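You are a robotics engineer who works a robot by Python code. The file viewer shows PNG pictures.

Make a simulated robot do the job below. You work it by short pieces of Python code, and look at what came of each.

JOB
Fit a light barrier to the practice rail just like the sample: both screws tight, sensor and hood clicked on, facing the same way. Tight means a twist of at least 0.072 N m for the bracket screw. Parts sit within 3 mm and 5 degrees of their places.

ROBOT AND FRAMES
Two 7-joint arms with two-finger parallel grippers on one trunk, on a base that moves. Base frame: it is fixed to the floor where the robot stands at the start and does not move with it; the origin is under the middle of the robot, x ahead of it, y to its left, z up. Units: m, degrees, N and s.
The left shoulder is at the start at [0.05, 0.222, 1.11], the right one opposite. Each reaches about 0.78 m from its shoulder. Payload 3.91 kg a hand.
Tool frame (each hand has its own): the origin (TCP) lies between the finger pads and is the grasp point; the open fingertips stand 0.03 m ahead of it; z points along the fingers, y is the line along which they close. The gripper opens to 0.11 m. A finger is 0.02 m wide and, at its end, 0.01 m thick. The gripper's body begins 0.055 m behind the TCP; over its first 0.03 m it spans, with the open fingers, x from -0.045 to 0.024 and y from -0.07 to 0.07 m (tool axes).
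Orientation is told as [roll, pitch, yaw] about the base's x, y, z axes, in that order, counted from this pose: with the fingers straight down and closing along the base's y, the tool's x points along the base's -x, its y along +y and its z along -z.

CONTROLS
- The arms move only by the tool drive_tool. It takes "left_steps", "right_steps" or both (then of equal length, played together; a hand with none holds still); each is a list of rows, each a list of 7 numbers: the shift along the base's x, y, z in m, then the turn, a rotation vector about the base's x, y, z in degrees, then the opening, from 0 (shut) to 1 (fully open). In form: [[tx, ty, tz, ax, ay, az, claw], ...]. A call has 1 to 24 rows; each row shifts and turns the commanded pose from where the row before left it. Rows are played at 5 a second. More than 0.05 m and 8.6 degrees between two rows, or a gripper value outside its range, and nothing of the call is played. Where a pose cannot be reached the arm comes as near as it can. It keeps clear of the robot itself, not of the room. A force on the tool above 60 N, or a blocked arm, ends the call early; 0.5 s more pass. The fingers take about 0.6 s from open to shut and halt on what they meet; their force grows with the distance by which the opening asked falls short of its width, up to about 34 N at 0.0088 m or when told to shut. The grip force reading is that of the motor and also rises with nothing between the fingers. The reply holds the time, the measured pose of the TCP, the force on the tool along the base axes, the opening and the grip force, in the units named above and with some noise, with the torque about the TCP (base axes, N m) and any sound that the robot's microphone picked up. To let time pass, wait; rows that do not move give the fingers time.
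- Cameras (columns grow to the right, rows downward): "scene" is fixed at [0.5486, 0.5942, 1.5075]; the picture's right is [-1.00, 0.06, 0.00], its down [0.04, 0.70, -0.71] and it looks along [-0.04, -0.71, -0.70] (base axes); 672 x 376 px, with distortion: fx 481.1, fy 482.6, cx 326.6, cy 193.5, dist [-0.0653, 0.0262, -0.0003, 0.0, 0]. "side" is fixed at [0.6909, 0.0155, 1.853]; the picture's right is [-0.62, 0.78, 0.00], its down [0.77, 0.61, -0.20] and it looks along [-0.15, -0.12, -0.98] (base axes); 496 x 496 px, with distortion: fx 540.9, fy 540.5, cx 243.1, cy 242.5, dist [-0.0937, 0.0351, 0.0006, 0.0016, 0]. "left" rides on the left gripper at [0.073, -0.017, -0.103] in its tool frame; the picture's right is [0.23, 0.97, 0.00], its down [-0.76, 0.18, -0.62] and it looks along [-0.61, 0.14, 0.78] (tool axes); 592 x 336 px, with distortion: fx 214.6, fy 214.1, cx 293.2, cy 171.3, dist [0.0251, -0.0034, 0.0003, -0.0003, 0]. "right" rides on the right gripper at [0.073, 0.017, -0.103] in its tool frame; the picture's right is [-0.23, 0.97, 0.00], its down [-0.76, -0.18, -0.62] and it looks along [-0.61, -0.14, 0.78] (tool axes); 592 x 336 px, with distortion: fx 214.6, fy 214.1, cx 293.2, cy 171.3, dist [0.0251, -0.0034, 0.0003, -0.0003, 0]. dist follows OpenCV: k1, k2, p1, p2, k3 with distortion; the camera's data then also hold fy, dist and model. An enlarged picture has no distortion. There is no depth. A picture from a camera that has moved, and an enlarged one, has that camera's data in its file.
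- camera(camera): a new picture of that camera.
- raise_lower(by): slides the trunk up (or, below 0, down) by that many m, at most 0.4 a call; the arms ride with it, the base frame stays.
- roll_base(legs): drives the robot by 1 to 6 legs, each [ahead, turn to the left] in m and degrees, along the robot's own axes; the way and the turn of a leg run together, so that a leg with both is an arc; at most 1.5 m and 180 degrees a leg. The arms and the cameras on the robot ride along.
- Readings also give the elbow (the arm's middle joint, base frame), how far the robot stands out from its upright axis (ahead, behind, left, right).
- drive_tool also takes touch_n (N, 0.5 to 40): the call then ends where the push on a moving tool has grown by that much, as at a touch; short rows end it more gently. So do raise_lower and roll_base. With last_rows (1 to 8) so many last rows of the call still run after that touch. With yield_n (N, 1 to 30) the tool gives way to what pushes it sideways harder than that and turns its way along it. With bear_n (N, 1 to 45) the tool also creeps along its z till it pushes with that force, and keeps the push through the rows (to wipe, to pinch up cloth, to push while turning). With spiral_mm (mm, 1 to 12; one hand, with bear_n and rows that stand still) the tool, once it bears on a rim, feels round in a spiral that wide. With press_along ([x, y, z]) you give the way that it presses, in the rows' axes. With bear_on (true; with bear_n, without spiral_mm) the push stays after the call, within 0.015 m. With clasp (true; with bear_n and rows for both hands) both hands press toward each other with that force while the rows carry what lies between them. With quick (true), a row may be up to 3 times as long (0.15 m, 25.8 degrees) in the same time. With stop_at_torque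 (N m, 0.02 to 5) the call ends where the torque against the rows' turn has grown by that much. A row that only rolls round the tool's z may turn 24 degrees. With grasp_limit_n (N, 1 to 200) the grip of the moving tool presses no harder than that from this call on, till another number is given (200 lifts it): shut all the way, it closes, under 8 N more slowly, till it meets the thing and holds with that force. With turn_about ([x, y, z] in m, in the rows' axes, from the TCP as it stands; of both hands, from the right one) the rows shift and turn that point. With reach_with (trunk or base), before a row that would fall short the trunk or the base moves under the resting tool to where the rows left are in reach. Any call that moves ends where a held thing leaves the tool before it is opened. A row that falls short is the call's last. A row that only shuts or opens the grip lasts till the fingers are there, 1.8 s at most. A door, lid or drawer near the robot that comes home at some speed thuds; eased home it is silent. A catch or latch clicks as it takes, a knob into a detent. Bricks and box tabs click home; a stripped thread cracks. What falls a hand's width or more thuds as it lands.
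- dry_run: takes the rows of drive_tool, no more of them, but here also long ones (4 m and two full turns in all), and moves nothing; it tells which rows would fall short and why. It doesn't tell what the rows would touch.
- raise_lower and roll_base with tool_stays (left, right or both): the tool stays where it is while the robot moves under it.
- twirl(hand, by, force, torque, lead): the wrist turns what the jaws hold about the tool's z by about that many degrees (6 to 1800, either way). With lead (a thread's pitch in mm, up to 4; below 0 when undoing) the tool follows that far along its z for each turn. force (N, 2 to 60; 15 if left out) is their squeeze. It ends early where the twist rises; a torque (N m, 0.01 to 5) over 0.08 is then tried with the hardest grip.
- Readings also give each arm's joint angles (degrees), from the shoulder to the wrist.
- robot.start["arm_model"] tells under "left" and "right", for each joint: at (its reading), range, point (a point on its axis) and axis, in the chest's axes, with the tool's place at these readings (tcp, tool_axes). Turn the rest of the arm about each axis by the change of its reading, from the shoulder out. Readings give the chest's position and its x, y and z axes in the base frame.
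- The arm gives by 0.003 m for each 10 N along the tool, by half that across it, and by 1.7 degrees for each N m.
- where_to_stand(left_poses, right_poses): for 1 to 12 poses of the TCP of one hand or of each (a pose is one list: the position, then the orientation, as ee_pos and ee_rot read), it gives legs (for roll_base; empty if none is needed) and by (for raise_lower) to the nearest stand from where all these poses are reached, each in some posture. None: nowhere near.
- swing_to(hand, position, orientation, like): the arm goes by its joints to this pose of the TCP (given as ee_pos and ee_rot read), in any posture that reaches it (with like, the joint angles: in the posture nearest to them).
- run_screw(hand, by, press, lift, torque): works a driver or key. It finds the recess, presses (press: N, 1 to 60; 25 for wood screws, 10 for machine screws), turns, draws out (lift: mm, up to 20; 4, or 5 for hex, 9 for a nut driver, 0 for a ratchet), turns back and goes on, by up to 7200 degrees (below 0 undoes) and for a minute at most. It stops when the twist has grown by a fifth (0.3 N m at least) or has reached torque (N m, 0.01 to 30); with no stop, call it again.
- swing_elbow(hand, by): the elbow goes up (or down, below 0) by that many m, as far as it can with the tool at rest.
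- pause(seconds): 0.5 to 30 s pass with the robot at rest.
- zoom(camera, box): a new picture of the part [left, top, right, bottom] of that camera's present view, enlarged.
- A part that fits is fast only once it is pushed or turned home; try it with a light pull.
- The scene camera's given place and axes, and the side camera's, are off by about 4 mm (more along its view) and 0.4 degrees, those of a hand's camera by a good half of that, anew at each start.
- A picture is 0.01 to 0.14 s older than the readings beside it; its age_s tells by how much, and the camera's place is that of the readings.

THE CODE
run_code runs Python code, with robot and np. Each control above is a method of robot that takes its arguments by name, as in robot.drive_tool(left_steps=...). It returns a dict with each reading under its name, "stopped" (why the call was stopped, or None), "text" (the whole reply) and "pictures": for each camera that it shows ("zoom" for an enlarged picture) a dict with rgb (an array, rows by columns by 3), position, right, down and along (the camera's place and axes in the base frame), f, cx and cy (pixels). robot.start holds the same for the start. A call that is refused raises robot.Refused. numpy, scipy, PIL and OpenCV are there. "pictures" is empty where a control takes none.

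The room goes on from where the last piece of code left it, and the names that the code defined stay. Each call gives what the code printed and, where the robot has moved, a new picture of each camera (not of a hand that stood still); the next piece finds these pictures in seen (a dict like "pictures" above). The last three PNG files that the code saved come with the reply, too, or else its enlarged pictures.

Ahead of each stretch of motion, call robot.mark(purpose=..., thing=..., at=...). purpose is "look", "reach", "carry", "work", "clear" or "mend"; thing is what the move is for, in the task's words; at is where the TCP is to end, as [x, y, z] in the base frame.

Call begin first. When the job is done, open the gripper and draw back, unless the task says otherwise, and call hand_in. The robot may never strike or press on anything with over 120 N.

Request:
begin()

```text
The code runs in /workdir/runs/start0.
time_s: 0.0
left_ee_pos: [0.4823, 0.1565, 1.175]
left_ee_rot: [0.0, -0.2, 0.0]
left_contact_force: [0.5, 0.5, -0.2]
left_wrist_torque: [0.0, -0.03, -0.01]
left_finger_gap: 0.1101
left_finger_force: 0.0
left_joint angles: [118.1, 26.1, -85.7, 68.5, -71.4, 114.1, -132.7]
left_elbow: [0.2945, 0.3363, 1.242]
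right_ee_pos: [0.3471, -0.2064, 1.1342]
right_ee_rot: [0.1, 0.0, 0.0]
right_contact_force: [0.0, -0.1, 0.1]
right_wrist_torque: [0.01, 0.01, 0.03]
right_finger_gap: 0.1101
right_finger_force: 0.0
right_joint angles: [112.4, 50.4, -73.3, 110.6, -62.4, 115.2, -111.3]
right_elbow: [0.2379, -0.4399, 1.1909]
trunk travel left (down, up): [-0.352, 0.131]
robot x, y, heading: [-0.0003, 0.0012, -0.0]
stands out: [0.531, 0.293, 0.4, 0.506]
chest position: [-0.0002, 0.0004, 1.1088]
chest axes: [[1.0, 0.0, 0.0], [0.0, 1.0, 0.0], [0.0, 0.0, 1.0]]
at 0 s; pictures: scene, right, left, side
```

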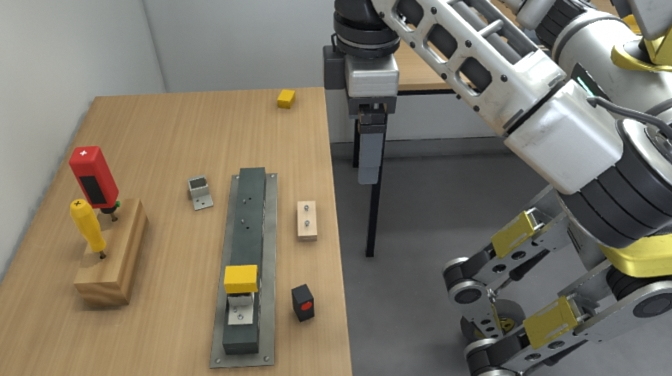

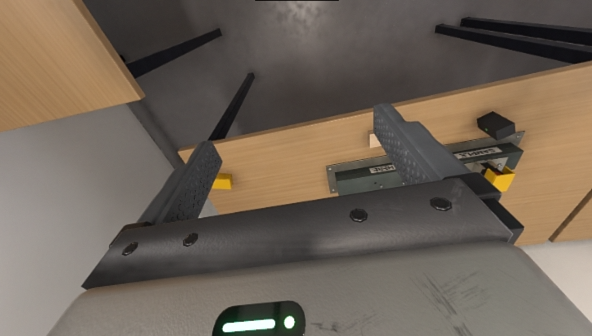

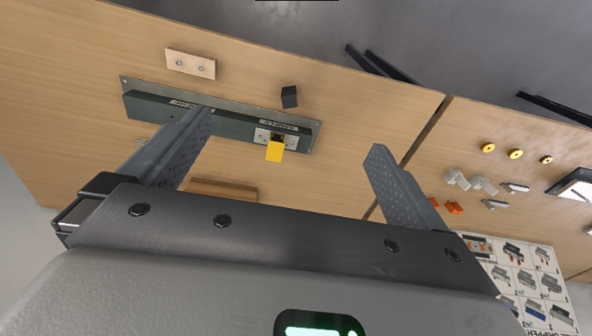

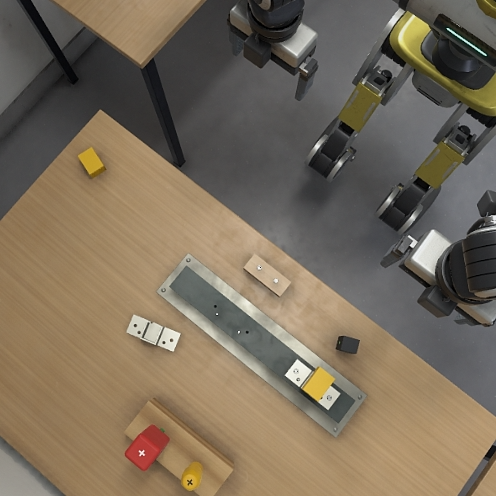

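```python
from PIL import Image
import json
def save(p,name):
    Image.fromarray(p['rgb'].astype(np.uint8)).save(name)
Z={}
def zoom(cam,box,name):
    r=robot.zoom(camera=cam,box=box)
    p=r['pictures']['zoom']; Z[name]=p; save(p,name+'.png')
    return p
print(robot.start.keys())
for k,p in robot.start['pictures'].items():
    print(k,{a:b for a,b in p.items() if a!='rgb'})
print(robot.start['arm_model'])
p=zoom('side',[270,330,380,440],'s_sample')
print({a:b for a,b in p.items() if a!='rgb'},p['rgb'].shape)
p=zoom('scene',[190,250,330,370],'c_sample')
print({a:b for a,b in p.items() if a!='rgb'},p['rgb'].shape)
p=zoom('scene',[170,155,330,255],'c_bracket')
```

```text
dict_keys(['stopped', 'text', 'time_s', 'left_ee_pos', 'left_ee_rot', 'left_contact_force', 'left_wrist_torque', 'left_finger_gap', 'left_finger_force', 'left_joint angles', 'left_elbow', 'right_ee_pos', 'right_ee_rot', 'right_contact_force', 'right_wrist_torque', 'right_finger_gap', 'right_finger_force', 'right_joint angles', 'right_elbow', 'trunk travel left (down, up)', 'robot x, y, heading', 'stands out', 'chest position', 'chest axes', 'pictures', 'arm_model'])
scene {'position': array([0.5486, 0.5942, 1.5075]), 'right': array([-0.9985,  0.0556,  0.    ]), 'down': array([ 0.039 ,  0.7008, -0.7123]), 'along': array([-0.0396, -0.7112, -0.7019]), 'f': 481.1, 'cx': 326.6, 'cy': 193.5, 'fy': 482.6, 'dist': array([-0.0653,  0.0262, -0.0003,  0.    ,  0.    ]), 'model': 'radial', 'age_s': 0.05}
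right {'position': array([ 0.2731, -0.1884,  1.2369]), 'right': array([ 2.261e-01,  9.741e-01, -9.000e-04]), 'down': array([ 0.7625, -0.1764,  0.6226]), 'along': array([ 0.6063, -0.1414, -0.7826]), 'f': 214.6, 'cx': 293.2, 'cy': 171.3, 'fy': 214.1, 'dist': array([ 0.0251, -0.0034,  0.0003, -0.0003,  0.    ]), 'model': 'radial', 'age_s': 0.026}
left {'position': array([0.4093, 0.1396, 1.2769]), 'right': array([-2.285e-01,  9.735e-01,  1.000e-04]), 'down': array([0.7599, 0.1782, 0.6251]), 'along': array([ 0.6085,  0.143 , -0.7806]), 'f': 214.6, 'cx': 293.2, 'cy': 171.3, 'fy': 214.1, 'dist': array([ 0.0251, -0.0034,  0.0003, -0.0003,  0.    ]), 'model': 'radial', 'age_s': 0.026}
side {'position': array([0.6909, 0.0155, 1.853 ]), 'right': array([-0.623 ,  0.7822,  0.    ]), 'down': array([ 0.7669,  0.6108, -0.1971]), 'along': array([-0.1542, -0.1228, -0.9804]), 'f': 540.9, 'cx': 243.1, 'cy': 242.5, 'fy': 540.5, 'dist': array([-0.0937,  0.0351,  0.0006,  0.0016,  0.    ]), 'model': 'radial', 'age_s': 0.022}
{'left': {'at': [118.08, 26.06, -85.7, 68.45, -71.39, 114.05, -132.65], 'range': [[-66.0, 170.0], [-23.0, 147.0], [-147.0, 147.0], [2.0, 144.0], [-164.0, 164.0], [-115.0, 115.0], [-172.0, 172.0]], 'point': [[0.05, 0.1578, 0.0], [0.05, 0.2222, 0.0], [0.1208, 0.2615, 0.0378], [0.2929, 0.3351, 0.1313], [0.362, 0.2879, 0.1748], [0.483, 0.1563, 0.2549], [0.4831, 0.1563, 0.1999]], 'axis': [[0.0, -1.0, 0.0], [-0.4708, 0.0, 0.8823], [-0.7926, -0.4393, -0.4229], [0.4985, -0.0674, -0.8643], [-0.6177, 0.6719, -0.4087], [0.7355, 0.6775, 0.0022], [-0.0025, -0.0006, 1.0]], 'slides': [False, False, False, False, False, False, False], 'tcp': [0.4834, 0.1564, 0.0649], 'tool_axes': [[-1.0, 0.0, -0.0025], [0.0, 1.0, 0.0006], [0.0025, 0.0006, -1.0]]}, 'right': {'at': [112.36, 50.36, -73.34, 110.64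, -62.38, 115.16, -111.27], 'range': [[-66.0, 170.0], [-23.0, 147.0], [-147.0, 147.0], [2.0, 144.0], [-164.0, 164.0], [-115.0, 115.0], [-172.0, 172.0]], 'point': [[0.05, -0.1578, 0.0], [0.05, -0.2222, 0.0], [0.1027, -0.291, 0.0217], [0.237, -0.4392, 0.0831], [0.2824, -0.3716, 0.1307], [0.3467, -0.2064, 0.214], [0.3467, -0.2064, 0.159]], 'axis': [[0.0, -1.0, 0.0], [0.3804, 0.0, -0.9248], [0.59, -0.7701, 0.2427], [-0.5686, -0.1829, 0.802], [0.3285, 0.8434, 0.4252], [-0.9319, 0.3628, 0.0002], [-0.0002, 0.0001, -1.0]], 'slides': [False, False, False, False, False, False, False], 'tcp': [0.3467, -0.2064, 0.024], 'tool_axes': [[-1.0, 0.0002, 0.0002], [0.0002, 1.0, 0.0001], [-0.0002, 0.0001, -1.0]]}}
{'position': array([0.6909, 0.0155, 1.853 ]), 'right': array([-0.623 ,  0.7822,  0.    ]), 'down': array([ 0.7669,  0.6108, -0.1971]), 'along': array([-0.1542, -0.1228, -0.9804]), 'f': 2372.9, 'cx': -116.2, 'cy': -385.3, 'age_s': 0.022} (496, 496, 3)
{'position': array([0.5486, 0.5942, 1.5075]), 'right': array([-0.9985,  0.0556,  0.    ]), 'down': array([ 0.039 ,  0.7008, -0.7123]), 'along': array([-0.0396, -0.7112, -0.7019]), 'f': 1489.4, 'cx': 544.9, 'cy': -174.6, 'age_s': 0.05} (378, 672, 3)
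at 0 s; pictures: s_sample.png, c_sample.png, c_bracket.png
```

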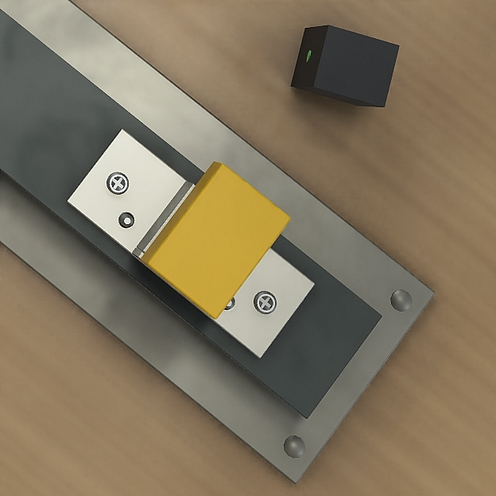

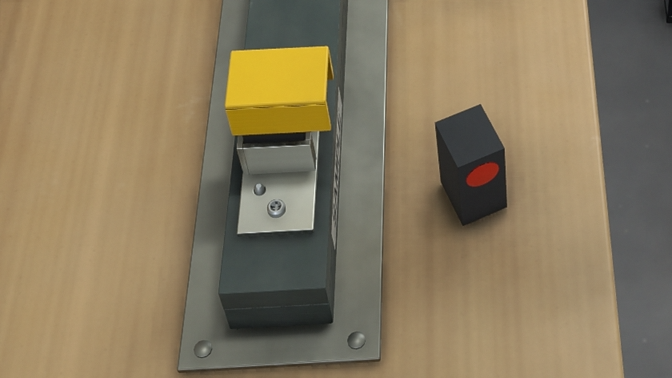

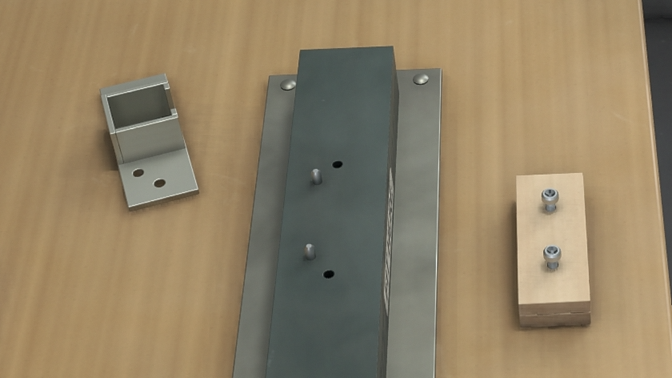

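```python
p=zoom('side',[112,292,196,376],'s_bracket')
p=zoom('side',[188,276,272,360],'s_rail')
p=zoom('side',[226,232,310,316],'s_screws')
```

```text
at 0 s; pictures: s_bracket.png, s_rail.png, s_screws.png
```

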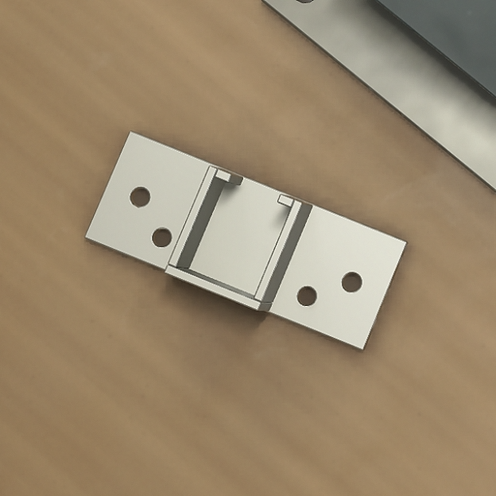

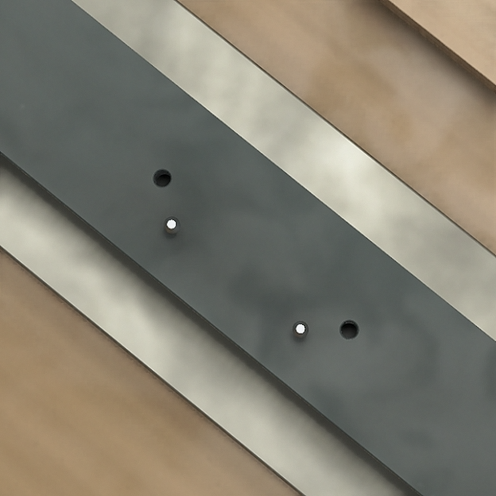

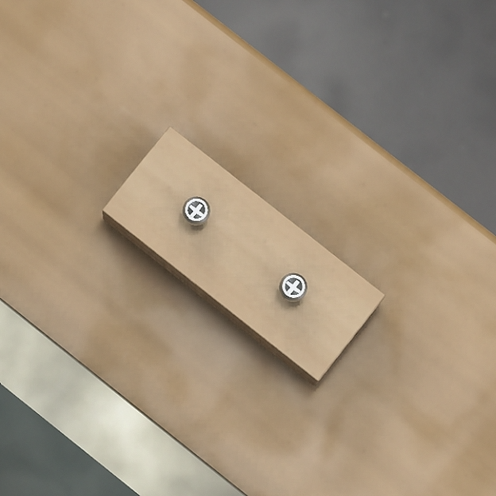

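```python
p=zoom('scene',[20,135,200,315],'c_drv')
p=zoom('side',[115,376,245,496],'s_drv')
p=zoom('scene',[55,190,167,270],'c_drv2')
```

```text
at 0 s; pictures: c_drv.png, s_drv.png, c_drv2.png
```

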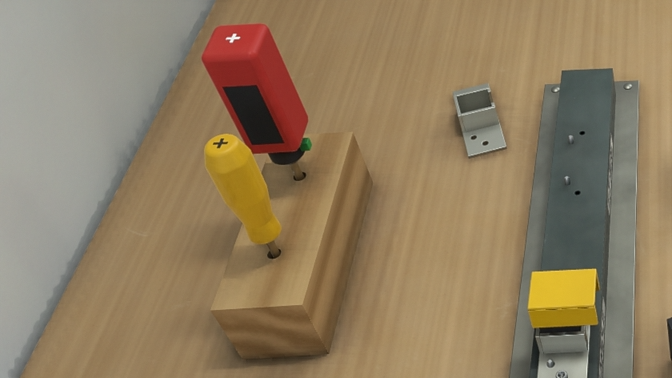

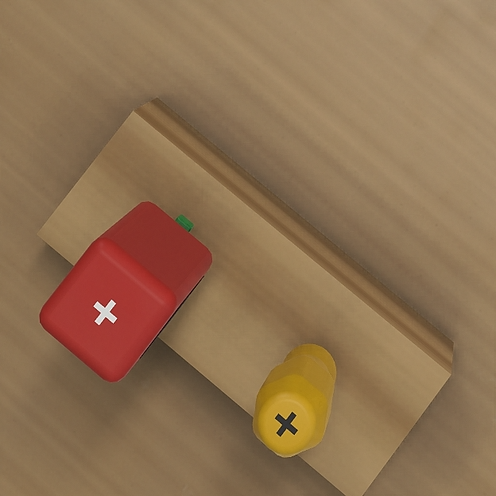

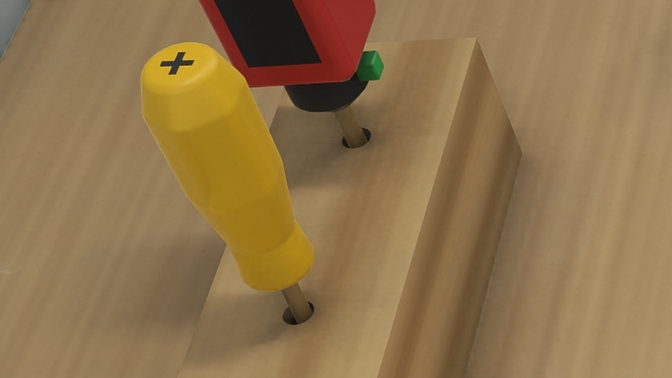

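```python
p=zoom('scene',[230,68,342,131],'c_hood')
p=zoom('side',[50,120,134,204],'s_hood')
p=zoom('right',[180,155,280,211],'r_hood')
```

```text
at 0 s; pictures: c_hood.png, s_hood.png, r_hood.png
```

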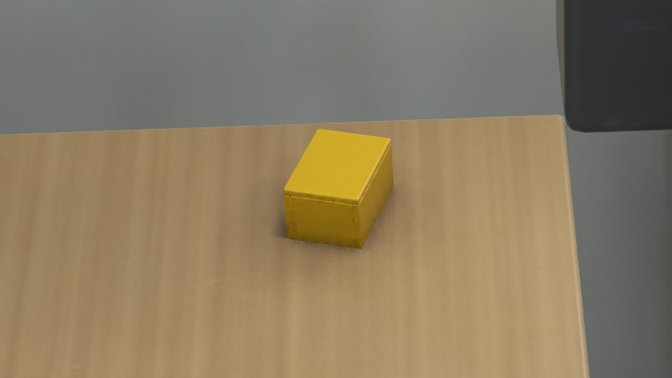

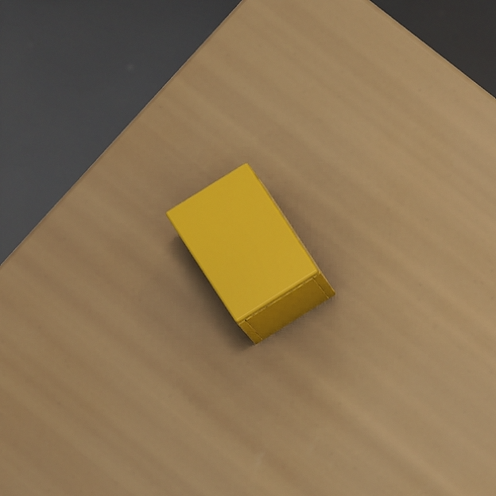

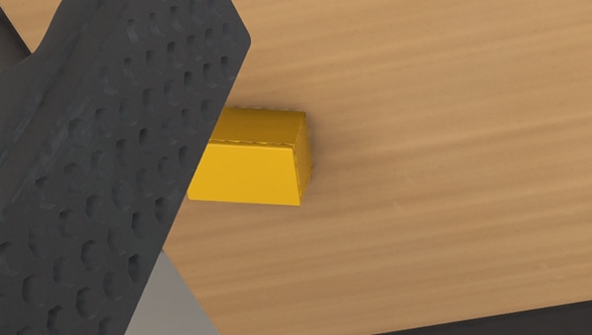

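```python
p=zoom('right',[440,135,540,195],'r_sample')
p=zoom('left',[225,110,325,166],'l_sample')
p=zoom('right',[320,100,540,215],'r_rail')
```

```text
at 0 s; pictures: r_sample.png, l_sample.png, r_rail.png
```

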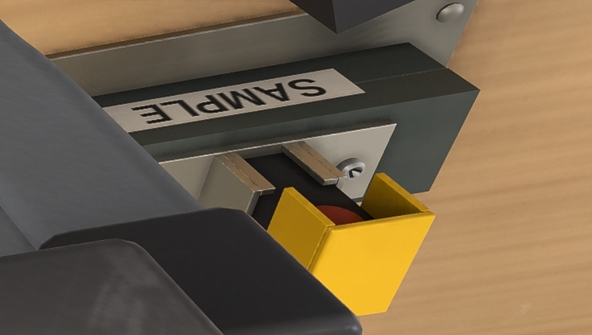

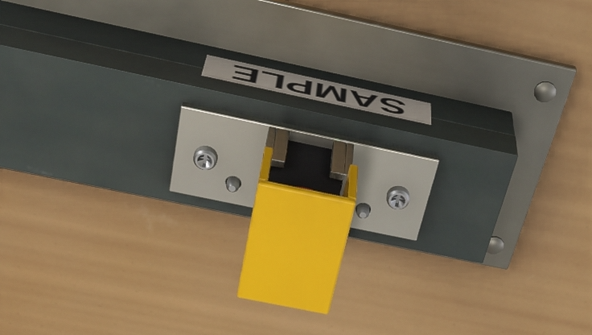

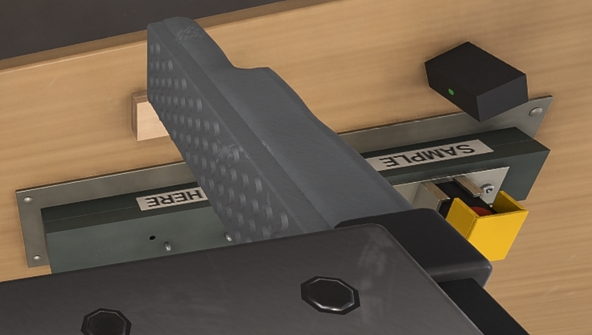

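```python
p=zoom('left',[110,35,230,103],'l_screws')
p=zoom('left',[110,85,230,153],'l_rail')
p=zoom('left',[240,70,340,126],'l_sensor')
```

```text
at 0 s; pictures: l_screws.png, l_rail.png, l_sensor.png
```

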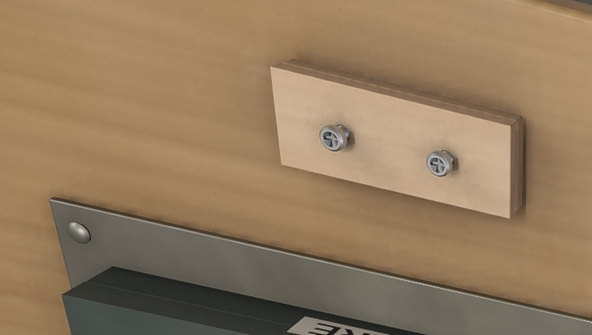

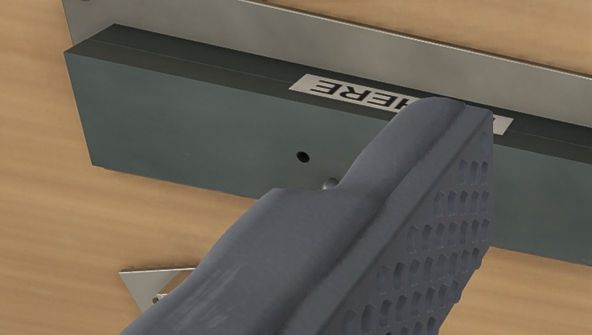

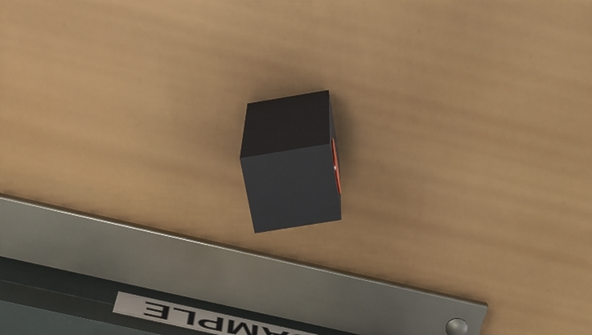

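```python
p=zoom('scene',[170,168,282,231],'c_b2')
p=zoom('scene',[220,180,332,243],'c_r2')
p=zoom('scene',[212,262,324,325],'c_s2')
```

```text
at 0 s; pictures: c_b2.png, c_r2.png, c_s2.png
```

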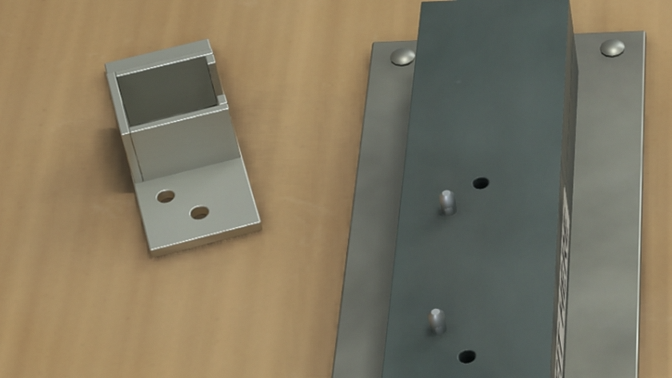

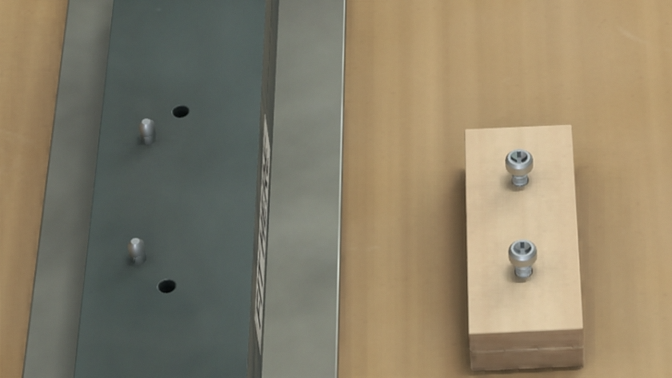

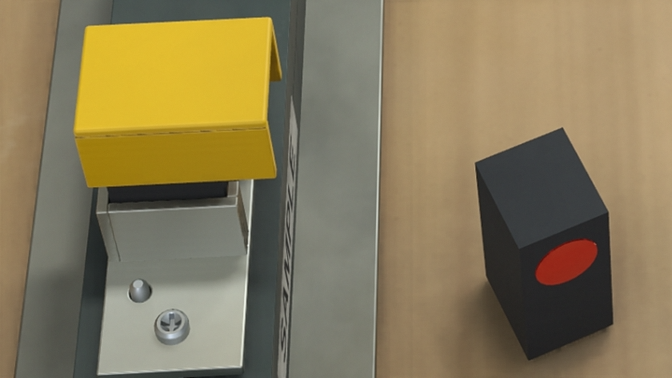

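```python
p=zoom('side',[145,240,229,324],'s_end')
p=zoom('side',[306,303,390,387],'s_sensor')
p=zoom('right',[320,145,420,201],'r_end')
```

```text
at 0 s; pictures: s_end.png, s_sensor.png, r_end.png
```

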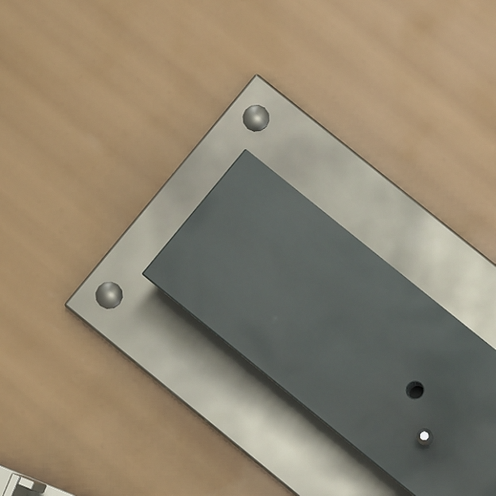

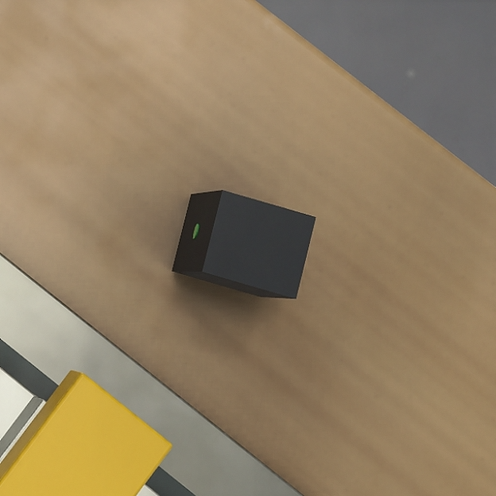

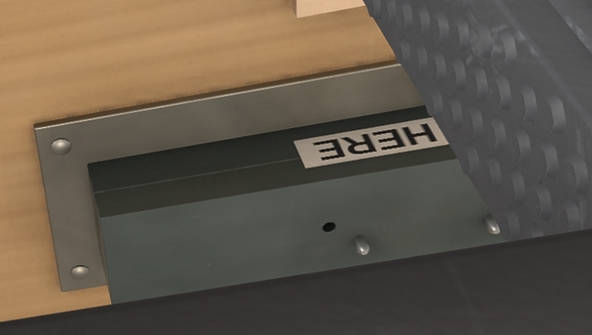

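```python
from scipy.spatial.transform import Rotation as Rot
from scipy.optimize import least_squares
import cv2
R0=np.diag([-1.,1,-1])
def Rtool(rpy): return Rot.from_euler('xyz',rpy,degrees=True).as_matrix()@R0
def camR(p): 
    M=np.stack([p['right'],p['down'],p['along']],1); U,_,Vt=np.linalg.svd(M); return U@Vt
CAM={'s':'side','c':'scene','l':'left','r':'right'}
corr={k:np.zeros(6) for k in 'sclr'}   # in camera axes: shift, rotvec
def pose(name,c=None):
    p=Z[name]; c=(corr if c is None else c)[name[0]]; R=camR(p)
    return p['position']+R@c[:3], R@Rot.from_rotvec(c[3:]).as_matrix()
def proj(name,X,c=None):
    p=Z[name]; o,R=pose(name,c); v=(np.asarray(X)-o)@R
    return np.stack([p['f']*v[...,0]/v[...,2]+p['cx'],p['f']*v[...,1]/v[...,2]+p['cy']],-1)
def ray(name,uv,c=None):
    p=Z[name]; o,R=pose(name,c); d=R@np.array([(uv[0]-p['cx'])/p['f'],(uv[1]-p['cy'])/p['f'],1]); return o,d/np.linalg.norm(d)
def onz(name,uv,z,c=None):
    o,d=ray(name,uv,c); return o+d*(z-o[2])/d[2]
def tri(ob,c=None):
    A=np.zeros((3,3));b=np.zeros(3)
    for n,uv in ob.items():
        o,d=ray(n,uv,c); M=np.eye(3)-np.outer(d,d); A+=M;b+=M@o
    return np.linalg.solve(A,b)
OBS={
'holeR':dict(s_rail=(162.3,178.3),c_r2=(180.7,111.5),l_rail=(303,157),r_end=(329,227)),
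'holeL':dict(s_rail=(349,329.3),c_r2=(167.3,286.3)),
'pinR':dict(s_rail=(171.5,224),c_r2=(147,121.5),r_end=(364,251)),
'pinL':dict(s_rail=(300.3,328.7),c_r2=(135.5,241.5),r_end=(495,231)),
'scrR':dict(s_screws=(196,209.7),c_r2=(519,157.5),l_screws=(332,139)),
'scrL':dict(s_screws=(293.3,286.5),c_r2=(522.5,248),l_screws=(438.5,164.5)),
'blk_nR':dict(s_screws=(169.5,127),c_r2=(571,124.5),l_screws=(270.5,66.5)),
'blk_fR':dict(s_screws=(103.5,211),c_r2=(465.5,129),l_screws=(281.5,164.5)),
'blk_nL':dict(s_screws=(383.5,296),c_r2=(583,328),l_screws=(511,125.5)),
'blk_fL':dict(s_screws=(317,381),c_r2=(469,333.5),l_screws=(510,218)),
'rail_nR':dict(s_end=(246,150),c_bracket=(393,46),l_rail=(64.5,52),r_end=(101,217)),
'rail_fR':dict(s_end=(143,273),c_bracket=(300.5,49.5),l_rail=(92.5,165)),
'rail_nL':dict(s_sample=(381,317),c_sample=(326,288),l_sample=(517,153),r_sample=(479.5,90)),
'rail_fL':dict(s_sample=(307,418),c_sample=(219.5,293),l_sample=(483,263)),
'riv_nR':dict(s_end=(256,118),c_b2=(612,47),l_screws=(79,232),r_end=(61,146)),
'riv_fR':dict(s_end=(109,295),c_b2=(402.5,56.5),r_end=(80,272)),
'riv_nL':dict(s_sample=(401,300),c_sample=(356,340),l_sample=(545,91),r_sample=(450,13)),
'riv_fL':dict(s_sample=(294,446.5),c_sample=(203,348.5),l_sample=(495,244)),
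'SscrR':dict(s_sample=(117.5,182.5),l_sample=(204.5,159)),
'SscrL':dict(s_sample=(266,302.5),c_s2=(171.5,322),l_sample=(398,199)),
'Spl_nR':dict(s_sample=(122,129),l_sample=(182,106.5)),
'Spl_fR':dict(s_sample=(67.5,201),l_sample=(170,191)),
'Spl_nL':dict(s_sample=(314.5,284.5),c_s2=(242,368),l_sample=(438,160),r_sample=(396,124)),
'Spl_fL':dict(s_sample=(260,358),c_s2=(97.5,375),l_sample=(416,240)),
'Sh_nR':dict(s_sample=(219,162),c_s2=(271,17),l_sample=(259,183),r_sample=(331,227)),
'Sh_fR':dict(s_sample=(146,261),c_s2=(85,26),l_sample=(238,297)),
'Sh_nL':dict(s_sample=(292,218),c_s2=(267,122),l_sample=(355,202),r_sample=(435,215)),
'Sh_fL':dict(s_sample=(219,319),c_s2=(74,132),l_sample=(328,314),r_sample=(386,311)),
'sen_A':dict(s_sensor=(223,190),c_s2=(562,128),l_sensor=(240,157)),
'sen_B':dict(s_sensor=(316,217),c_s2=(608,211),l_sensor=(331,144)),
'sen_C':dict(s_sensor=(296,298),c_s2=(519,248),l_sensor=(341.5,218)),
'sen_D':dict(s_sensor=(202,272),c_s2=(475,162),l_sensor=(254.5,233)),
'tab_senA':dict(s_sensor=(191,195),l_sensor=(247,103)),
'tab_senB':dict(c_s2=(612.5,324),l_sensor=(328.5,90.5)),
'tab_senD':dict(s_sensor=(172,271),c_s2=(486,275)),
'hood_nR':dict(s_hood=(247,163),c_hood=(391,139)),
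'hood_fR':dict(s_hood=(167,212),c_hood=(318,128)),
'hood_fL':dict(s_hood=(237,320),c_hood=(284,190),r_hood=(300,205)),
'hood_nL':dict(s_hood=(318,270),c_hood=(359,200),r_hood=(292,147)),
'tab_hoodn':dict(s_hood=(335,294),c_hood=(361,248),r_hood=(305,112)),
'tab_hoodf':dict(s_hood=(255,344),c_hood=(287,237)),
'br_pinL':dict(s_bracket=(306.7,296),c_b2=(165.5,196)),
'br_holeL':dict(s_bracket=(351.5,282),c_b2=(199.5,212.5)),
'br_nL':dict(s_bracket=(407,241),c_b2=(260,221.5)),
'br_fL':dict(s_bracket=(363,349),c_b2=(150,250)),
'pk_nR':dict(s_bracket=(211,166),c_b2=(209,40)),
'pk_fR':dict(s_bracket=(166,271),c_b2=(105,65)),
'pk_nL':dict(s_bracket=(301,203),c_b2=(228,107)),
'pk_fL':dict(s_bracket=(258,310),c_b2=(121,133)),
'red':dict(s_drv=(105,312.5),c_drv=(233,38)),
'yel':dict(s_drv=(286,424),c_drv2=(177,63)),
'st_nR':dict(s_drv=(135,111),c_drv2=(475,37)),
'st_nL':dict(s_drv=(452,373),c_drv=(303,304)),
}
def BA(OBS,verbose=True):
    names=list(OBS); X0=np.array([tri(OBS[n]) for n in names])
    groups={}
    for i,n in enumerate(names):
        if '_' in n: groups.setdefault(n.split('_')[0],[]).append(i)
    groups['rail']+= [names.index('holeR'),names.index('holeL')]
    def un(x): return {k:x[6*i:6*i+6] for i,k in enumerate('sclr')},x[24:].reshape(-1,3)
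    def res(x):
        c,X=un(x); r=[]
        P={}
        for i,n in enumerate(names):
            for im,uv in OBS[n].items():
                if im not in P: P[im]=pose(im,c)
                o,R=P[im]; p=Z[im]; v=(X[i]-o)@R
                r+= [(p['f']*v[0]/v[2]+p['cx']-uv[0])/1.0,(p['f']*v[1]/v[2]+p['cy']-uv[1])/1.0]
        for k in 'sclr':
            s=1 if k in 'sc' else .55
            r+=list(c[k][:3]/(np.array([.0025,.0025,.004])*s))+list(c[k][3:]/(np.radians(.25)*s))
        for g in groups.values():
            z=X[g,2]; r+=list((z-z.mean())/.0003)
        return np.array(r)
    s=least_squares(res,np.r_[np.concatenate([corr[k] for k in 'sclr']),X0.ravel()],loss='soft_l1',x_scale=.001)
    c,X=un(s.x)
    for k in c: corr[k]=c[k].copy()
    PT={n:X[i] for i,n in enumerate(names)}
    if verbose:
        for k in c: print(k,np.round(c[k][:3]*1000,1),np.round(np.degrees(c[k][3:]),2))
        for n in names: print(n,np.round(PT[n]*1000,1),[round(float(np.linalg.norm(proj(im,PT[n])-uv)),1) for im,uv in OBS[n].items()])
    return PT
np.set_printoptions(suppress=True,linewidth=160)
PT=BA(OBS)
```

```text
s [0.6 1.6 2.1] [-0.16  0.12  0.03]
c [-0.7  2.6 -3.2] [-0.05  0.1   0.32]
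l [-1.4 -0.8 -1.4] [ 0.08 -0.15 -0.05]
r [ 0.2  0.5 -1. ] [-0.01  0.03 -0.1 ]
holeR [660.9 -71.2 841.5] [0.1, 0.2, 0.3, 0.6]
holeL [661.    4.6 841.4] [0.2, 0.3]
pinR [670.3 -59.3 849.4] [0.5, 0.5, 0.1]
pinL [670.6  -7.5 849.2] [0.4, 0.4, 0.9]
scrR [551.2 -52.9 831.3] [0.4, 0.3, 1.0]
scrL [551.3 -13.  831.5] [0.3, 0.4, 0.8]
blk_nR [533.5 -77.6 820.5] [0.3, 0.3, 0.0]
blk_fR [568.9 -77.5 820.6] [0.9, 0.7, 0.8]
blk_nL [533.7  11.6 820.4] [1.2, 0.5, 0.6]
blk_fL [569.3  11.6 820.4] [0.5, 0.3, 0.2]
rail_nR [ 634.9 -162.3  841.4] [0.2, 0.2, 0.1, 0.2]
rail_fR [ 686.1 -162.6  841.5] [0.3, 0.1, 0.5]
rail_nL [636.  235.6 841.3] [1.5, 0.9, 1.9, 0.3]
rail_fL [687.2 235.7 841.5] [0.2, 0.6, 1.0]
riv_nR [ 622.6 -172.8  806.5] [0.1, 1.0, 0.6, 0.4]
riv_fR [ 698.4 -173.   806.5] [0.1, 0.1, 0.1]
riv_nL [623.8 246.  806.4] [0.2, 0.6, 0.3, 0.1]
riv_fL [699.5 245.9 806.4] [0.6, 0.2, 1.0]
SscrR [661.3 118.  848.6] [0.0, 0.0]
SscrL [661.5 194.  849.3] [0.4, 0.3, 0.5]
Spl_nR [643.  106.7 845.3] [0.1, 0.1]
Spl_fR [680.2 106.6 845.4] [0.6, 0.7]
Spl_nL [643.1 206.  845.2] [0.6, 0.6, 1.4, 0.1]
Spl_fL [680.4 205.9 845.3] [0.1, 0.2, 0.5]
Sh_nR [632.  139.5 906.1] [3.2, 0.3, 1.1, 3.6]
Sh_fR [680.3 139.5 906.2] [2.9, 0.3, 1.0]
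Sh_nL [631.8 172.7 906.3] [1.0, 0.9, 0.8, 0.6]
Sh_fL [680.  172.8 906.4] [2.6, 0.4, 0.9, 0.3]
sen_A [557.3 146.7 859.7] [0.3, 1.0, 0.9]
sen_B [546.  174.3 859.9] [0.4, 0.7, 0.9]
sen_C [569.8 183.9 859.7] [0.2, 0.8, 0.8]
sen_D [581.4 156.4 859.8] [0.5, 0.3, 0.3]
tab_senA [557.4 146.6 803.1] [0.6, 0.8]
tab_senB [546.2 174.1 803.2] [0.3, 0.4]
tab_senD [581.2 156.3 803.3] [0.8, 0.7]
hood_nR [ 568.1 -470.4  826.8] [0.3, 0.4]
hood_fR [ 599.3 -480.3  826.9] [0.5, 0.9]
hood_fL [ 613.6 -434.6  826.8] [0.7, 0.8, 0.8]
hood_nL [ 582.1 -424.8  826.7] [0.5, 0.4, 0.4]
tab_hoodn [ 582.5 -424.5  803. ] [0.5, 0.7, 0.7]
tab_hoodf [ 614.3 -434.3  803.1] [0.3, 0.4]
br_pinL [ 775.1 -107.8  805.5] [0.1, 0.1]
br_holeL [762.5 -99.2 805.5] [0.1, 0.1]
br_nL [741.1 -93.5 805.5] [0.5, 0.5]
br_fL [776.8 -82.4 805.5] [0.6, 0.6]
pk_nR [ 760.8 -155.5  832.6] [1.0, 3.3]
pk_fR [ 795.2 -145.2  832.6] [1.3, 2.8]
pk_nL [ 751.3 -124.7  832.1] [1.3, 3.7]
pk_fL [ 785.9 -113.8  832.1] [0.8, 2.9]
red [ 901.4   -4.3 1026.6] [0.2, 0.5]
yel [896.1  78.5 996.6] [0.4, 0.3]
st_nR [864.6 -55.3 872.1] [0.7, 0.7]
st_nL [862.  133.2 872. ] [0.2, 0.4]
at 0 s; pictures: none, as the robot has not moved
```

```python
r=robot.where_to_stand(left_poses=[[.901,-.004,.985,0,0,0],[.901,-.004,1.07,0,0,0],[.551,-.053,1.0,0,0,0],[.661,-.071,1.0,0,0,0],[.564,.165,.865,0,0,-68],[.661,-.033,.91,0,0,0]],
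  right_poses=[[.773,-.135,.845,0,0,17],[.661,-.033,.885,0,0,0],[.591,-.452,.84,0,0,73],[.656,-.033,.92,0,0,0]])
print(r['text'])
r=robot.where_to_stand(left_poses=[[.564,.165,.865,0,0,-68],[.661,-.033,.91,0,0,0]],
  right_poses=[[.901,-.004,.985,0,0,0],[.901,-.004,1.07,0,0,0],[.551,-.053,1.0,0,0,0],[.661,-.071,1.0,0,0,0],[.773,-.135,.845,0,0,17],[.661,-.033,.885,0,0,0],[.591,-.452,.84,0,0,73],[.656,-.033,.92,0,0,0]])
print(r['text'])
p=zoom('scene',[400,150,672,376],'c_body')
p=zoom('side',[280,0,496,240],'s_body')
p=zoom('scene',[50,140,162,225],'c_red')
```

```text
legs: [[0.3, 0.0], [0.0, -15.0]]
by: 0.1
legs: None
by: None
at 0 s; pictures: scene, side, c_body.png, s_body.png, c_red.png
```

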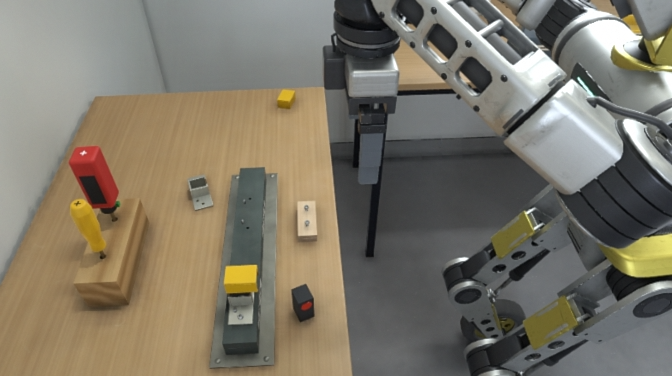

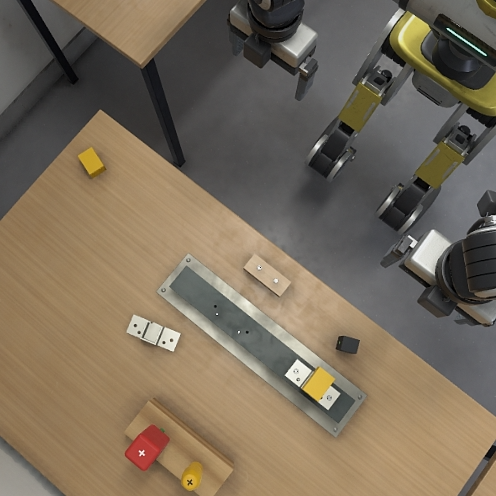

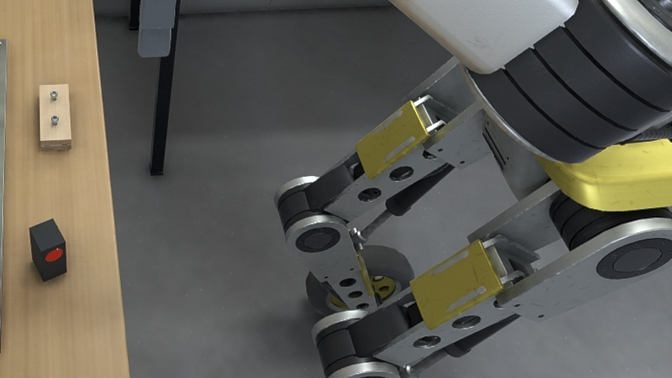

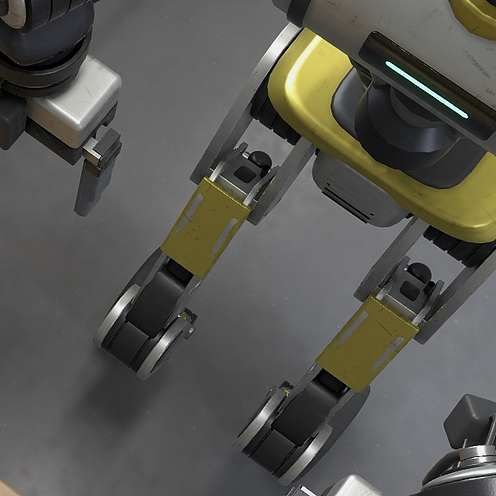

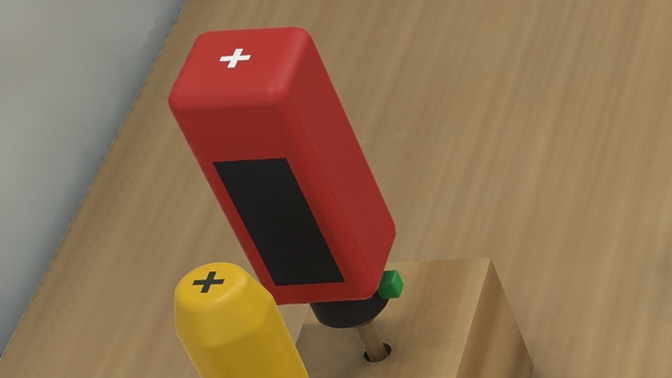

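```python
def onplane(name,uv,n,p0):
    o,d=ray(name,uv); n=np.array(n,float); return o+d*((np.array(p0)-o)@n)/(d@n)
mm=lambda x: np.round(np.array(x)*1000,1)
print('knee',mm(tri(dict(s_body=(140,335),c_body=(305,205)))))
print('thigh',mm(tri(dict(s_body=(205,178),c_body=(412,100)))))
print('edge',mm(onz('c_body',(95,0),.803)),mm(onz('c_body',(129,376),.803)),mm(onz('c_hood',(562,115),.803)))
for uv in [(100,240),(178,298),(118,384),(37,321)]: print('redtop',mm(onz('s_drv',uv,1.022)))
for uv in [(145,199),(214,252)]: print('redbot',mm(onz('s_drv',uv,.925)))
print('green',mm(tri(dict(s_drv=(186,220),c_red=(395,275)))))
print('hole',mm(onz('c_red',(377,352),.872)),mm(onz('c_drv2',(356,138),.872)),mm(onz('c_drv2',(298.5,312),.872)))
for uv in [(213,162),(285,158),(345,281),(275,285),(275,303),(370,298),(168,100),(290,100)]: print('panel',mm(onplane('c_red',uv,[0,1,0],[0,.018,0])))
for uv in [(340,327),(365,327),(378,358),(310,305),(387,303)]: print('axis',mm(onplane('c_red',uv,[0,1,0],[0,-.004,0])))
AM=robot.start['arm_model']
def fk(h,q):
    m=AM[h]; R=np.eye(3); t=np.zeros(3); pts=[]
    for i in range(7):
        a=np.array(m['axis'][i]); p=np.array(m['point'][i]); pts.append(R@p+t)
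        Ri=Rot.from_rotvec(a/np.linalg.norm(a)*np.radians(q[i]-m['at'][i])).as_matrix()
        t=R@(p-Ri@p)+t; R=R@Ri
    return R@np.array(m['tcp'])+t, R@np.array(m['tool_axes']).T, np.array(pts)
def ik(h,pos,rpy,base,q0=None):
    m=AM[h]; Rb=Rot.from_euler('z',base[3],degrees=True).as_matrix()
    P=Rb.T@(np.array(pos)-np.array(base[:3])); Rt=Rb.T@Rtool(rpy)
    lo,hi=np.array(m['range']).T; q0=np.clip(m['at'] if q0 is None else q0,lo+1,hi-1)
    def res(q):
        p,R,_=fk(h,q)
        return np.r_[(p-P)*1000,Rot.from_matrix(R@Rt.T).as_rotvec()*300,((2*q-lo-hi)/(hi-lo))**3*.5,(q-q0)*.001]
    s=least_squares(res,q0,bounds=(lo,hi)); 
    return s.x,np.linalg.norm(s.fun[:6]),(fk(h,s.x)[2]@Rb.T+np.array(base[:3]))
LP=[[.901,-.004,.985,0,0,0],[.901,-.004,1.07,0,0,0],[.551,-.053,1.0,0,0,0],[.551,-.053,1.05,0,0,0],[.661,-.071,1.05,0,0,0],[.564,.165,.865,0,0,-68],[.661,-.033,.91,0,0,0]]
RP=[[.773,-.135,.845,0,0,17],[.661,-.033,.885,0,0,0],[.591,-.452,.84,0,0,73],[.656,-.033,.92,0,0,0]]
for base in [(.3,0,1.21,-15),(.33,0,1.21,0),(.3,-.03,1.21,-10)]:
    print(base)
    for h,PP in (('left',LP),('right',RP)):
        for P in PP:
            q,e,pts=ik(h,P[:3],P[3:],base); print(h,P,np.round(q),round(e,1),np.round(pts[3],2))
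```

```text
knee [ 161.9 -112.8  487. ]
thigh [  32.9 -150.8  680.5]
edge [ 487.6 -259.3  803. ] [493.4 285.8 803. ] [ 491.  -522.4  803. ]
redtop [ 883.4  -23.4 1022. ]
redtop [ 880.9   14.5 1022. ]
redtop [ 919.4   16.6 1022. ]
redtop [ 921.5  -23.  1022. ]
redbot [880.6 -23.8 925. ]
redbot [878.7  14.2 925. ]
green [878.6  -4.1 914.4]
hole [898.9  -2.8 872. ] [898.8  -2.6 872. ] [897.8  81.7 872. ]
panel [912.7  18.  997.2]
panel [887.1  18.  997.7]
panel [886.3  18.  934.1]
panel [912.7  18.  933.7]
panel [916.   18.  923.9]
panel [880.   18.  924.3]
panel [ 917.3   18.  1026.9]
panel [ 876.2   18.  1024.6]
axis [909.4  -4.  886.4]
axis [899.7  -4.  885.7]
axis [900.3  -4.  867.1]
axis [916.9  -4.  899.8]
axis [886.9  -4.  898.9]
(0.3, 0, 1.21, -15)
left [0.901, -0.004, 0.985, 0, 0, 0] [  90.   19.  -98.   55.  -86.   83. -129.] 0.0 [0.7  0.2  1.21]
left [0.901, -0.004, 1.07, 0, 0, 0] [ 100.   19. -100.   55.  -78.   90. -130.] 0.0 [0.7  0.2  1.26]
left [0.551, -0.053, 1.0, 0, 0, 0] [ 101.   15. -103.  128.  -88.   75.  -54.] 0.0 [0.7  0.18 1.26]
left [0.551, -0.053, 1.05, 0, 0, 0] [110.  16. -99. 128. -77.  76. -57.] 0.0 [0.69 0.19 1.31]
left [0.661, -0.071, 1.05, 0, 0, 0] [ 106.   20. -102.  108.  -77.   80.  -79.] 0.0 [0.69 0.21 1.29]
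left [0.564, 0.165, 0.865, 0, 0, -68] [  58.   70. -103.  143. -132.   75. -153.] 0.0 [0.57 0.44 1.14]
left [0.661, -0.033, 0.91, 0, 0, 0] [  83.   27. -104.  111. -102.   76.  -78.] 0.0 [0.7  0.24 1.17]
right [0.773, -0.135, 0.845, 0, 0, 17] [  74.    6. -101.   63.  -98.   72. -152.] 0.0 [ 0.56 -0.31  1.13]
right [0.661, -0.033, 0.885, 0, 0, 0] [  79.    3. -104.   91. -102.   76. -104.] 0.0 [ 0.57 -0.3   1.15]
right [0.591, -0.452, 0.84, 0, 0, 73] [  95.   51. -147.  113. -135.   45. -172.] 119.3 [ 0.42 -0.5   1.21]
right [0.656, -0.033, 0.92, 0, 0, 0] [  85.    3. -103.   95.  -97.   77. -102.] 0.0 [ 0.58 -0.3   1.18]
(0.33, 0, 1.21, 0)
left [0.901, -0.004, 0.985, 0, 0, 0] [  88.   -6.  -95.   36.  -87.   85. -138.] 0.0 [0.67 0.17 1.2 ]
left [0.901, -0.004, 1.07, 0, 0, 0] [  98.   -6.  -96.   35.  -80.   92. -139.] 0.0 [0.67 0.17 1.25]
left [0.551, -0.053, 1.0, 0, 0, 0] [ 101.   -1. -101.  121.  -86.   75.  -60.] 0.0 [0.67 0.2  1.26]
left [0.551, -0.053, 1.05, 0, 0, 0] [110.   0. -97. 120. -75.  75. -63.] 0.0 [0.66 0.2  1.31]
left [0.661, -0.071, 1.05, 0, 0, 0] [106.   2. -99. 100. -75.  79. -85.] 0.0 [0.67 0.21 1.29]
left [0.564, 0.165, 0.865, 0, 0, -68] [  74.   50. -116.  138. -126.   74. -152.] 0.0 [0.57 0.44 1.15]
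left [0.661, -0.033, 0.91, 0, 0, 0] [  84.    8. -105.  103. -100.   76.  -83.] 0.0 [0.67 0.25 1.17]
right [0.773, -0.135, 0.845, 0, 0, 17] [  74.   32. -102.   91. -104.   71. -135.] 0.0 [ 0.63 -0.37  1.14]
right [0.661, -0.033, 0.885, 0, 0, 0] [  79.   21. -106.  111. -107.   76.  -87.] 0.0 [ 0.66 -0.31  1.15]
right [0.591, -0.452, 0.84, 0, 0, 73] [  87.   78. -147.  119. -149.   46. -172.] 116.8 [ 0.45 -0.51  1.19]
right [0.656, -0.033, 0.92, 0, 0, 0] [  85.   21. -105.  115. -101.   76.  -85.] 0.0 [ 0.66 -0.31  1.18]
(0.3, -0.03, 1.21, -10)
left [0.901, -0.004, 0.985, 0, 0, 0] [  89.   15.  -97.   51.  -86.   84. -134.] 0.0 [0.69 0.19 1.2 ]
left [0.901, -0.004, 1.07, 0, 0, 0] [  99.   15. -100.   50.  -78.   90. -135.] 0.0 [0.68 0.18 1.25]
left [0.551, -0.053, 1.0, 0, 0, 0] [ 101.   16. -103.  130.  -88.   75.  -58.] 0.0 [0.68 0.19 1.26]
left [0.551, -0.053, 1.05, 0, 0, 0] [110.  17. -99. 129. -77.  76. -61.] 0.0 [0.67 0.2  1.31]
left [0.661, -0.071, 1.05, 0, 0, 0] [ 106.   20. -102.  109.  -77.   80.  -83.] 0.0 [0.67 0.21 1.29]
left [0.564, 0.165, 0.865, 0, 0, -68] [  62.   71. -104.  141. -129.   73. -162.] 0.0 [0.53 0.44 1.15]
left [0.661, -0.033, 0.91, 0, 0, 0] [  83.   26. -104.  111. -102.   76.  -83.] 0.0 [0.68 0.25 1.17]
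right [0.773, -0.135, 0.845, 0, 0, 17] [  75.    9. -101.   67.  -99.   72. -146.] 0.0 [ 0.59 -0.34  1.13]
right [0.661, -0.033, 0.885, 0, 0, 0] [  79.    3. -104.   91. -102.   76.  -99.] 0.0 [ 0.6  -0.31  1.15]
right [0.591, -0.452, 0.84, 0, 0, 73] [  95.   56. -147.  117. -134.   48. -172.] 102.3 [ 0.44 -0.53  1.21]
right [0.656, -0.033, 0.92, 0, 0, 0] [  85.    4. -103.   95.  -97.   77.  -97.] 0.0 [ 0.6  -0.31  1.18]
at 0 s; pictures: none, as the robot has not moved
```

```python
S=robot.start
def cur(h): return np.array(S[h+'_ee_pos'],float),np.array(S[h+'_ee_rot'],float)
def Re(rpy): return Rot.from_euler('xyz',rpy,degrees=True)
def longrows(h,poses,off=(0,0,0)):
    p,r=cur(h); R=Re(r); rows=[]
    for P in poses:
        p2=np.array(P[:3])-off; R2=Re(P[3:6]); rows.append([*map(float,p2-p),*map(float,(R2*R.inv()).as_rotvec(degrees=True)),1.0]); p,R=p2,R2
    return rows
for off in [(.33,0,0)]:
    L=[[.901,-.004,1.08,0,0,0],[.901,-.004,.978,0,0,0],[.901,-.004,1.07,0,0,0],[.551,-.053,1.05,0,0,0],[.551,-.053,.98,0,0,0],[.661,-.071,1.05,0,0,0],[.661,-.071,1.0,0,0,0],[.901,-.004,1.08,0,0,0],[.564,.165,.95,0,0,-68],[.564,.165,.865,0,0,-68],[.661,-.033,.95,0,0,0],[.661,-.033,.91,0,0,0]]
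    print(robot.dry_run(left_steps=longrows('left',L,off))['text'])
    R_=[[.773,-.135,.92,0,0,17],[.773,-.135,.845,0,0,17],[.661,-.033,.92,0,0,0],[.661,-.033,.885,0,0,0],[.62,-.3,1.0,0,0,-50],[.591,-.452,.92,0,0,-107],[.591,-.452,.84,0,0,-107],[.656,-.033,.96,0,0,-179.9],[.656,-.033,.92,0,0,-179.9]]
    print(robot.dry_run(right_steps=longrows('right',R_,off))['text'])
base=(.33,0,1.109,0)
for h,PP in (('left',L),('right',R_)):
    q=None
    for P in PP:
        q,e,pts=ik(h,P[:3],P[3:],base,q); print(h,P,np.round(q),round(e,1),np.round(pts[3],2))
# bracket geometry
for n,uv in dict(holeR=(140,196.5),pinR=(162,237),pinL=(306.7,296),holeL=(351.5,282),nR=(132,131),fR=(85,237),fL=(363,349),nL=(407,241)).items(): print(n,mm(onz('s_bracket',uv,.806)))
im=cv2.resize(Z['s_bracket']['rgb'][110:370,70:420],None,fx=3,fy=3,interpolation=cv2.INTER_CUBIC); Image.fromarray(im).save('big.png')
```

```text
left hand would fall short: row 1, 8, 9, 10, 11 (row 1: the arm is stretched; short by 0.004 m and 0.0 degrees; another posture of the arm reaches the last pose; with reach_with the robot looks for a place from which the rows are in reach)
every row is in reach
left [0.901, -0.004, 1.08, 0, 0, 0] [ 107.  -19.  -92.    8.  -80.  105. -152.] 2.9 [0.64 0.11 1.19]
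left [0.901, -0.004, 0.978, 0, 0, 0] [  98.   -6.  -96.   35.  -79.   93. -139.] 0.0 [0.67 0.17 1.15]
left [0.901, -0.004, 1.07, 0, 0, 0] [ 106.  -19.  -90.    8.  -83.  104. -152.] 0.6 [0.64 0.11 1.19]
left [0.551, -0.053, 1.05, 0, 0, 0] [125.   4. -88. 115. -56.  79. -72.] 0.0 [0.62 0.22 1.28]
left [0.551, -0.053, 0.98, 0, 0, 0] [116.   1. -94. 119. -68.  75. -66.] 0.0 [0.65 0.21 1.24]
left [0.661, -0.071, 1.05, 0, 0, 0] [120.   3. -95.  95. -60.  84. -91.] 0.0 [0.64 0.22 1.26]
left [0.661, -0.071, 1.0, 0, 0, 0] [114.   2. -97.  98. -67.  81. -88.] 0.0 [0.65 0.22 1.23]
left [0.901, -0.004, 1.08, 0, 0, 0] [ 107.  -19.  -92.    8.  -80.  105. -152.] 2.9 [0.64 0.11 1.19]
left [0.564, 0.165, 0.95, 0, 0, -68] [ 110.   52. -101.  144.  -77.   84. -158.] 20.3 [0.57 0.44 1.17]
left [0.564, 0.165, 0.865, 0, 0, -68] [  91.   51. -108.  144. -102.   80. -155.] 16.2 [0.58 0.44 1.11]
left [0.661, -0.033, 0.95, 0, 0, 0] [ 107.    9. -100.  107.  -76.   78.  -85.] 0.0 [0.66 0.25 1.19]
left [0.661, -0.033, 0.91, 0, 0, 0] [ 101.    9. -102.  107.  -82.   77.  -84.] 0.0 [0.67 0.25 1.16]
right [0.773, -0.135, 0.92, 0, 0, 17] [  98.   36. -101.  101.  -84.   83. -133.] 0.0 [ 0.63 -0.38  1.14]
right [0.773, -0.135, 0.845, 0, 0, 17] [  88.   36. -101.   99.  -94.   78. -133.] 0.0 [ 0.63 -0.38  1.1 ]
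right [0.661, -0.033, 0.92, 0, 0, 0] [ 103.   22. -102.  117.  -83.   78.  -87.] 0.0 [ 0.66 -0.32  1.17]
right [0.661, -0.033, 0.885, 0, 0, 0] [  97.   22. -104.  117.  -89.   77.  -86.] 0.0 [ 0.66 -0.31  1.14]
right [0.62, -0.3, 1.0, 0, 0, -50] [105.  82. -86. 134. -75. 102. -76.] 0.0 [ 0.44 -0.51  1.13]
right [0.591, -0.452, 0.92, 0, 0, -107] [ 39. 114. -53. 124. -80.  71. -59.] 0.0 [ 0.32 -0.5   1.2 ]
right [0.591, -0.452, 0.84, 0, 0, -107] [ 22. 110. -53. 121. -89.  56. -55.] 0.0 [ 0.36 -0.51  1.19]
right [0.656, -0.033, 0.96, 0, 0, -179.9] [ 109.   22. -101.  118.  -75.   79.   92.] 0.0 [ 0.65 -0.32  1.2 ]
right [0.656, -0.033, 0.92, 0, 0, -179.9] [ 104.   22. -103.  118.  -82.   77.   94.] 0.0 [ 0.66 -0.32  1.17]
holeR [ 784.5 -171.5  806. ]
pinR [ 790.  -157.3  806. ]
pinL [ 775.  -107.8  806. ]
holeL [762.4 -99.2 806. ]
nR [ 769.9 -187.6  806. ]
fR [ 805.8 -177.1  806. ]
fL [776.6 -82.4 806. ]
nL [740.9 -93.4 806. ]
at 0 s; pictures: scene, side, big.png
```

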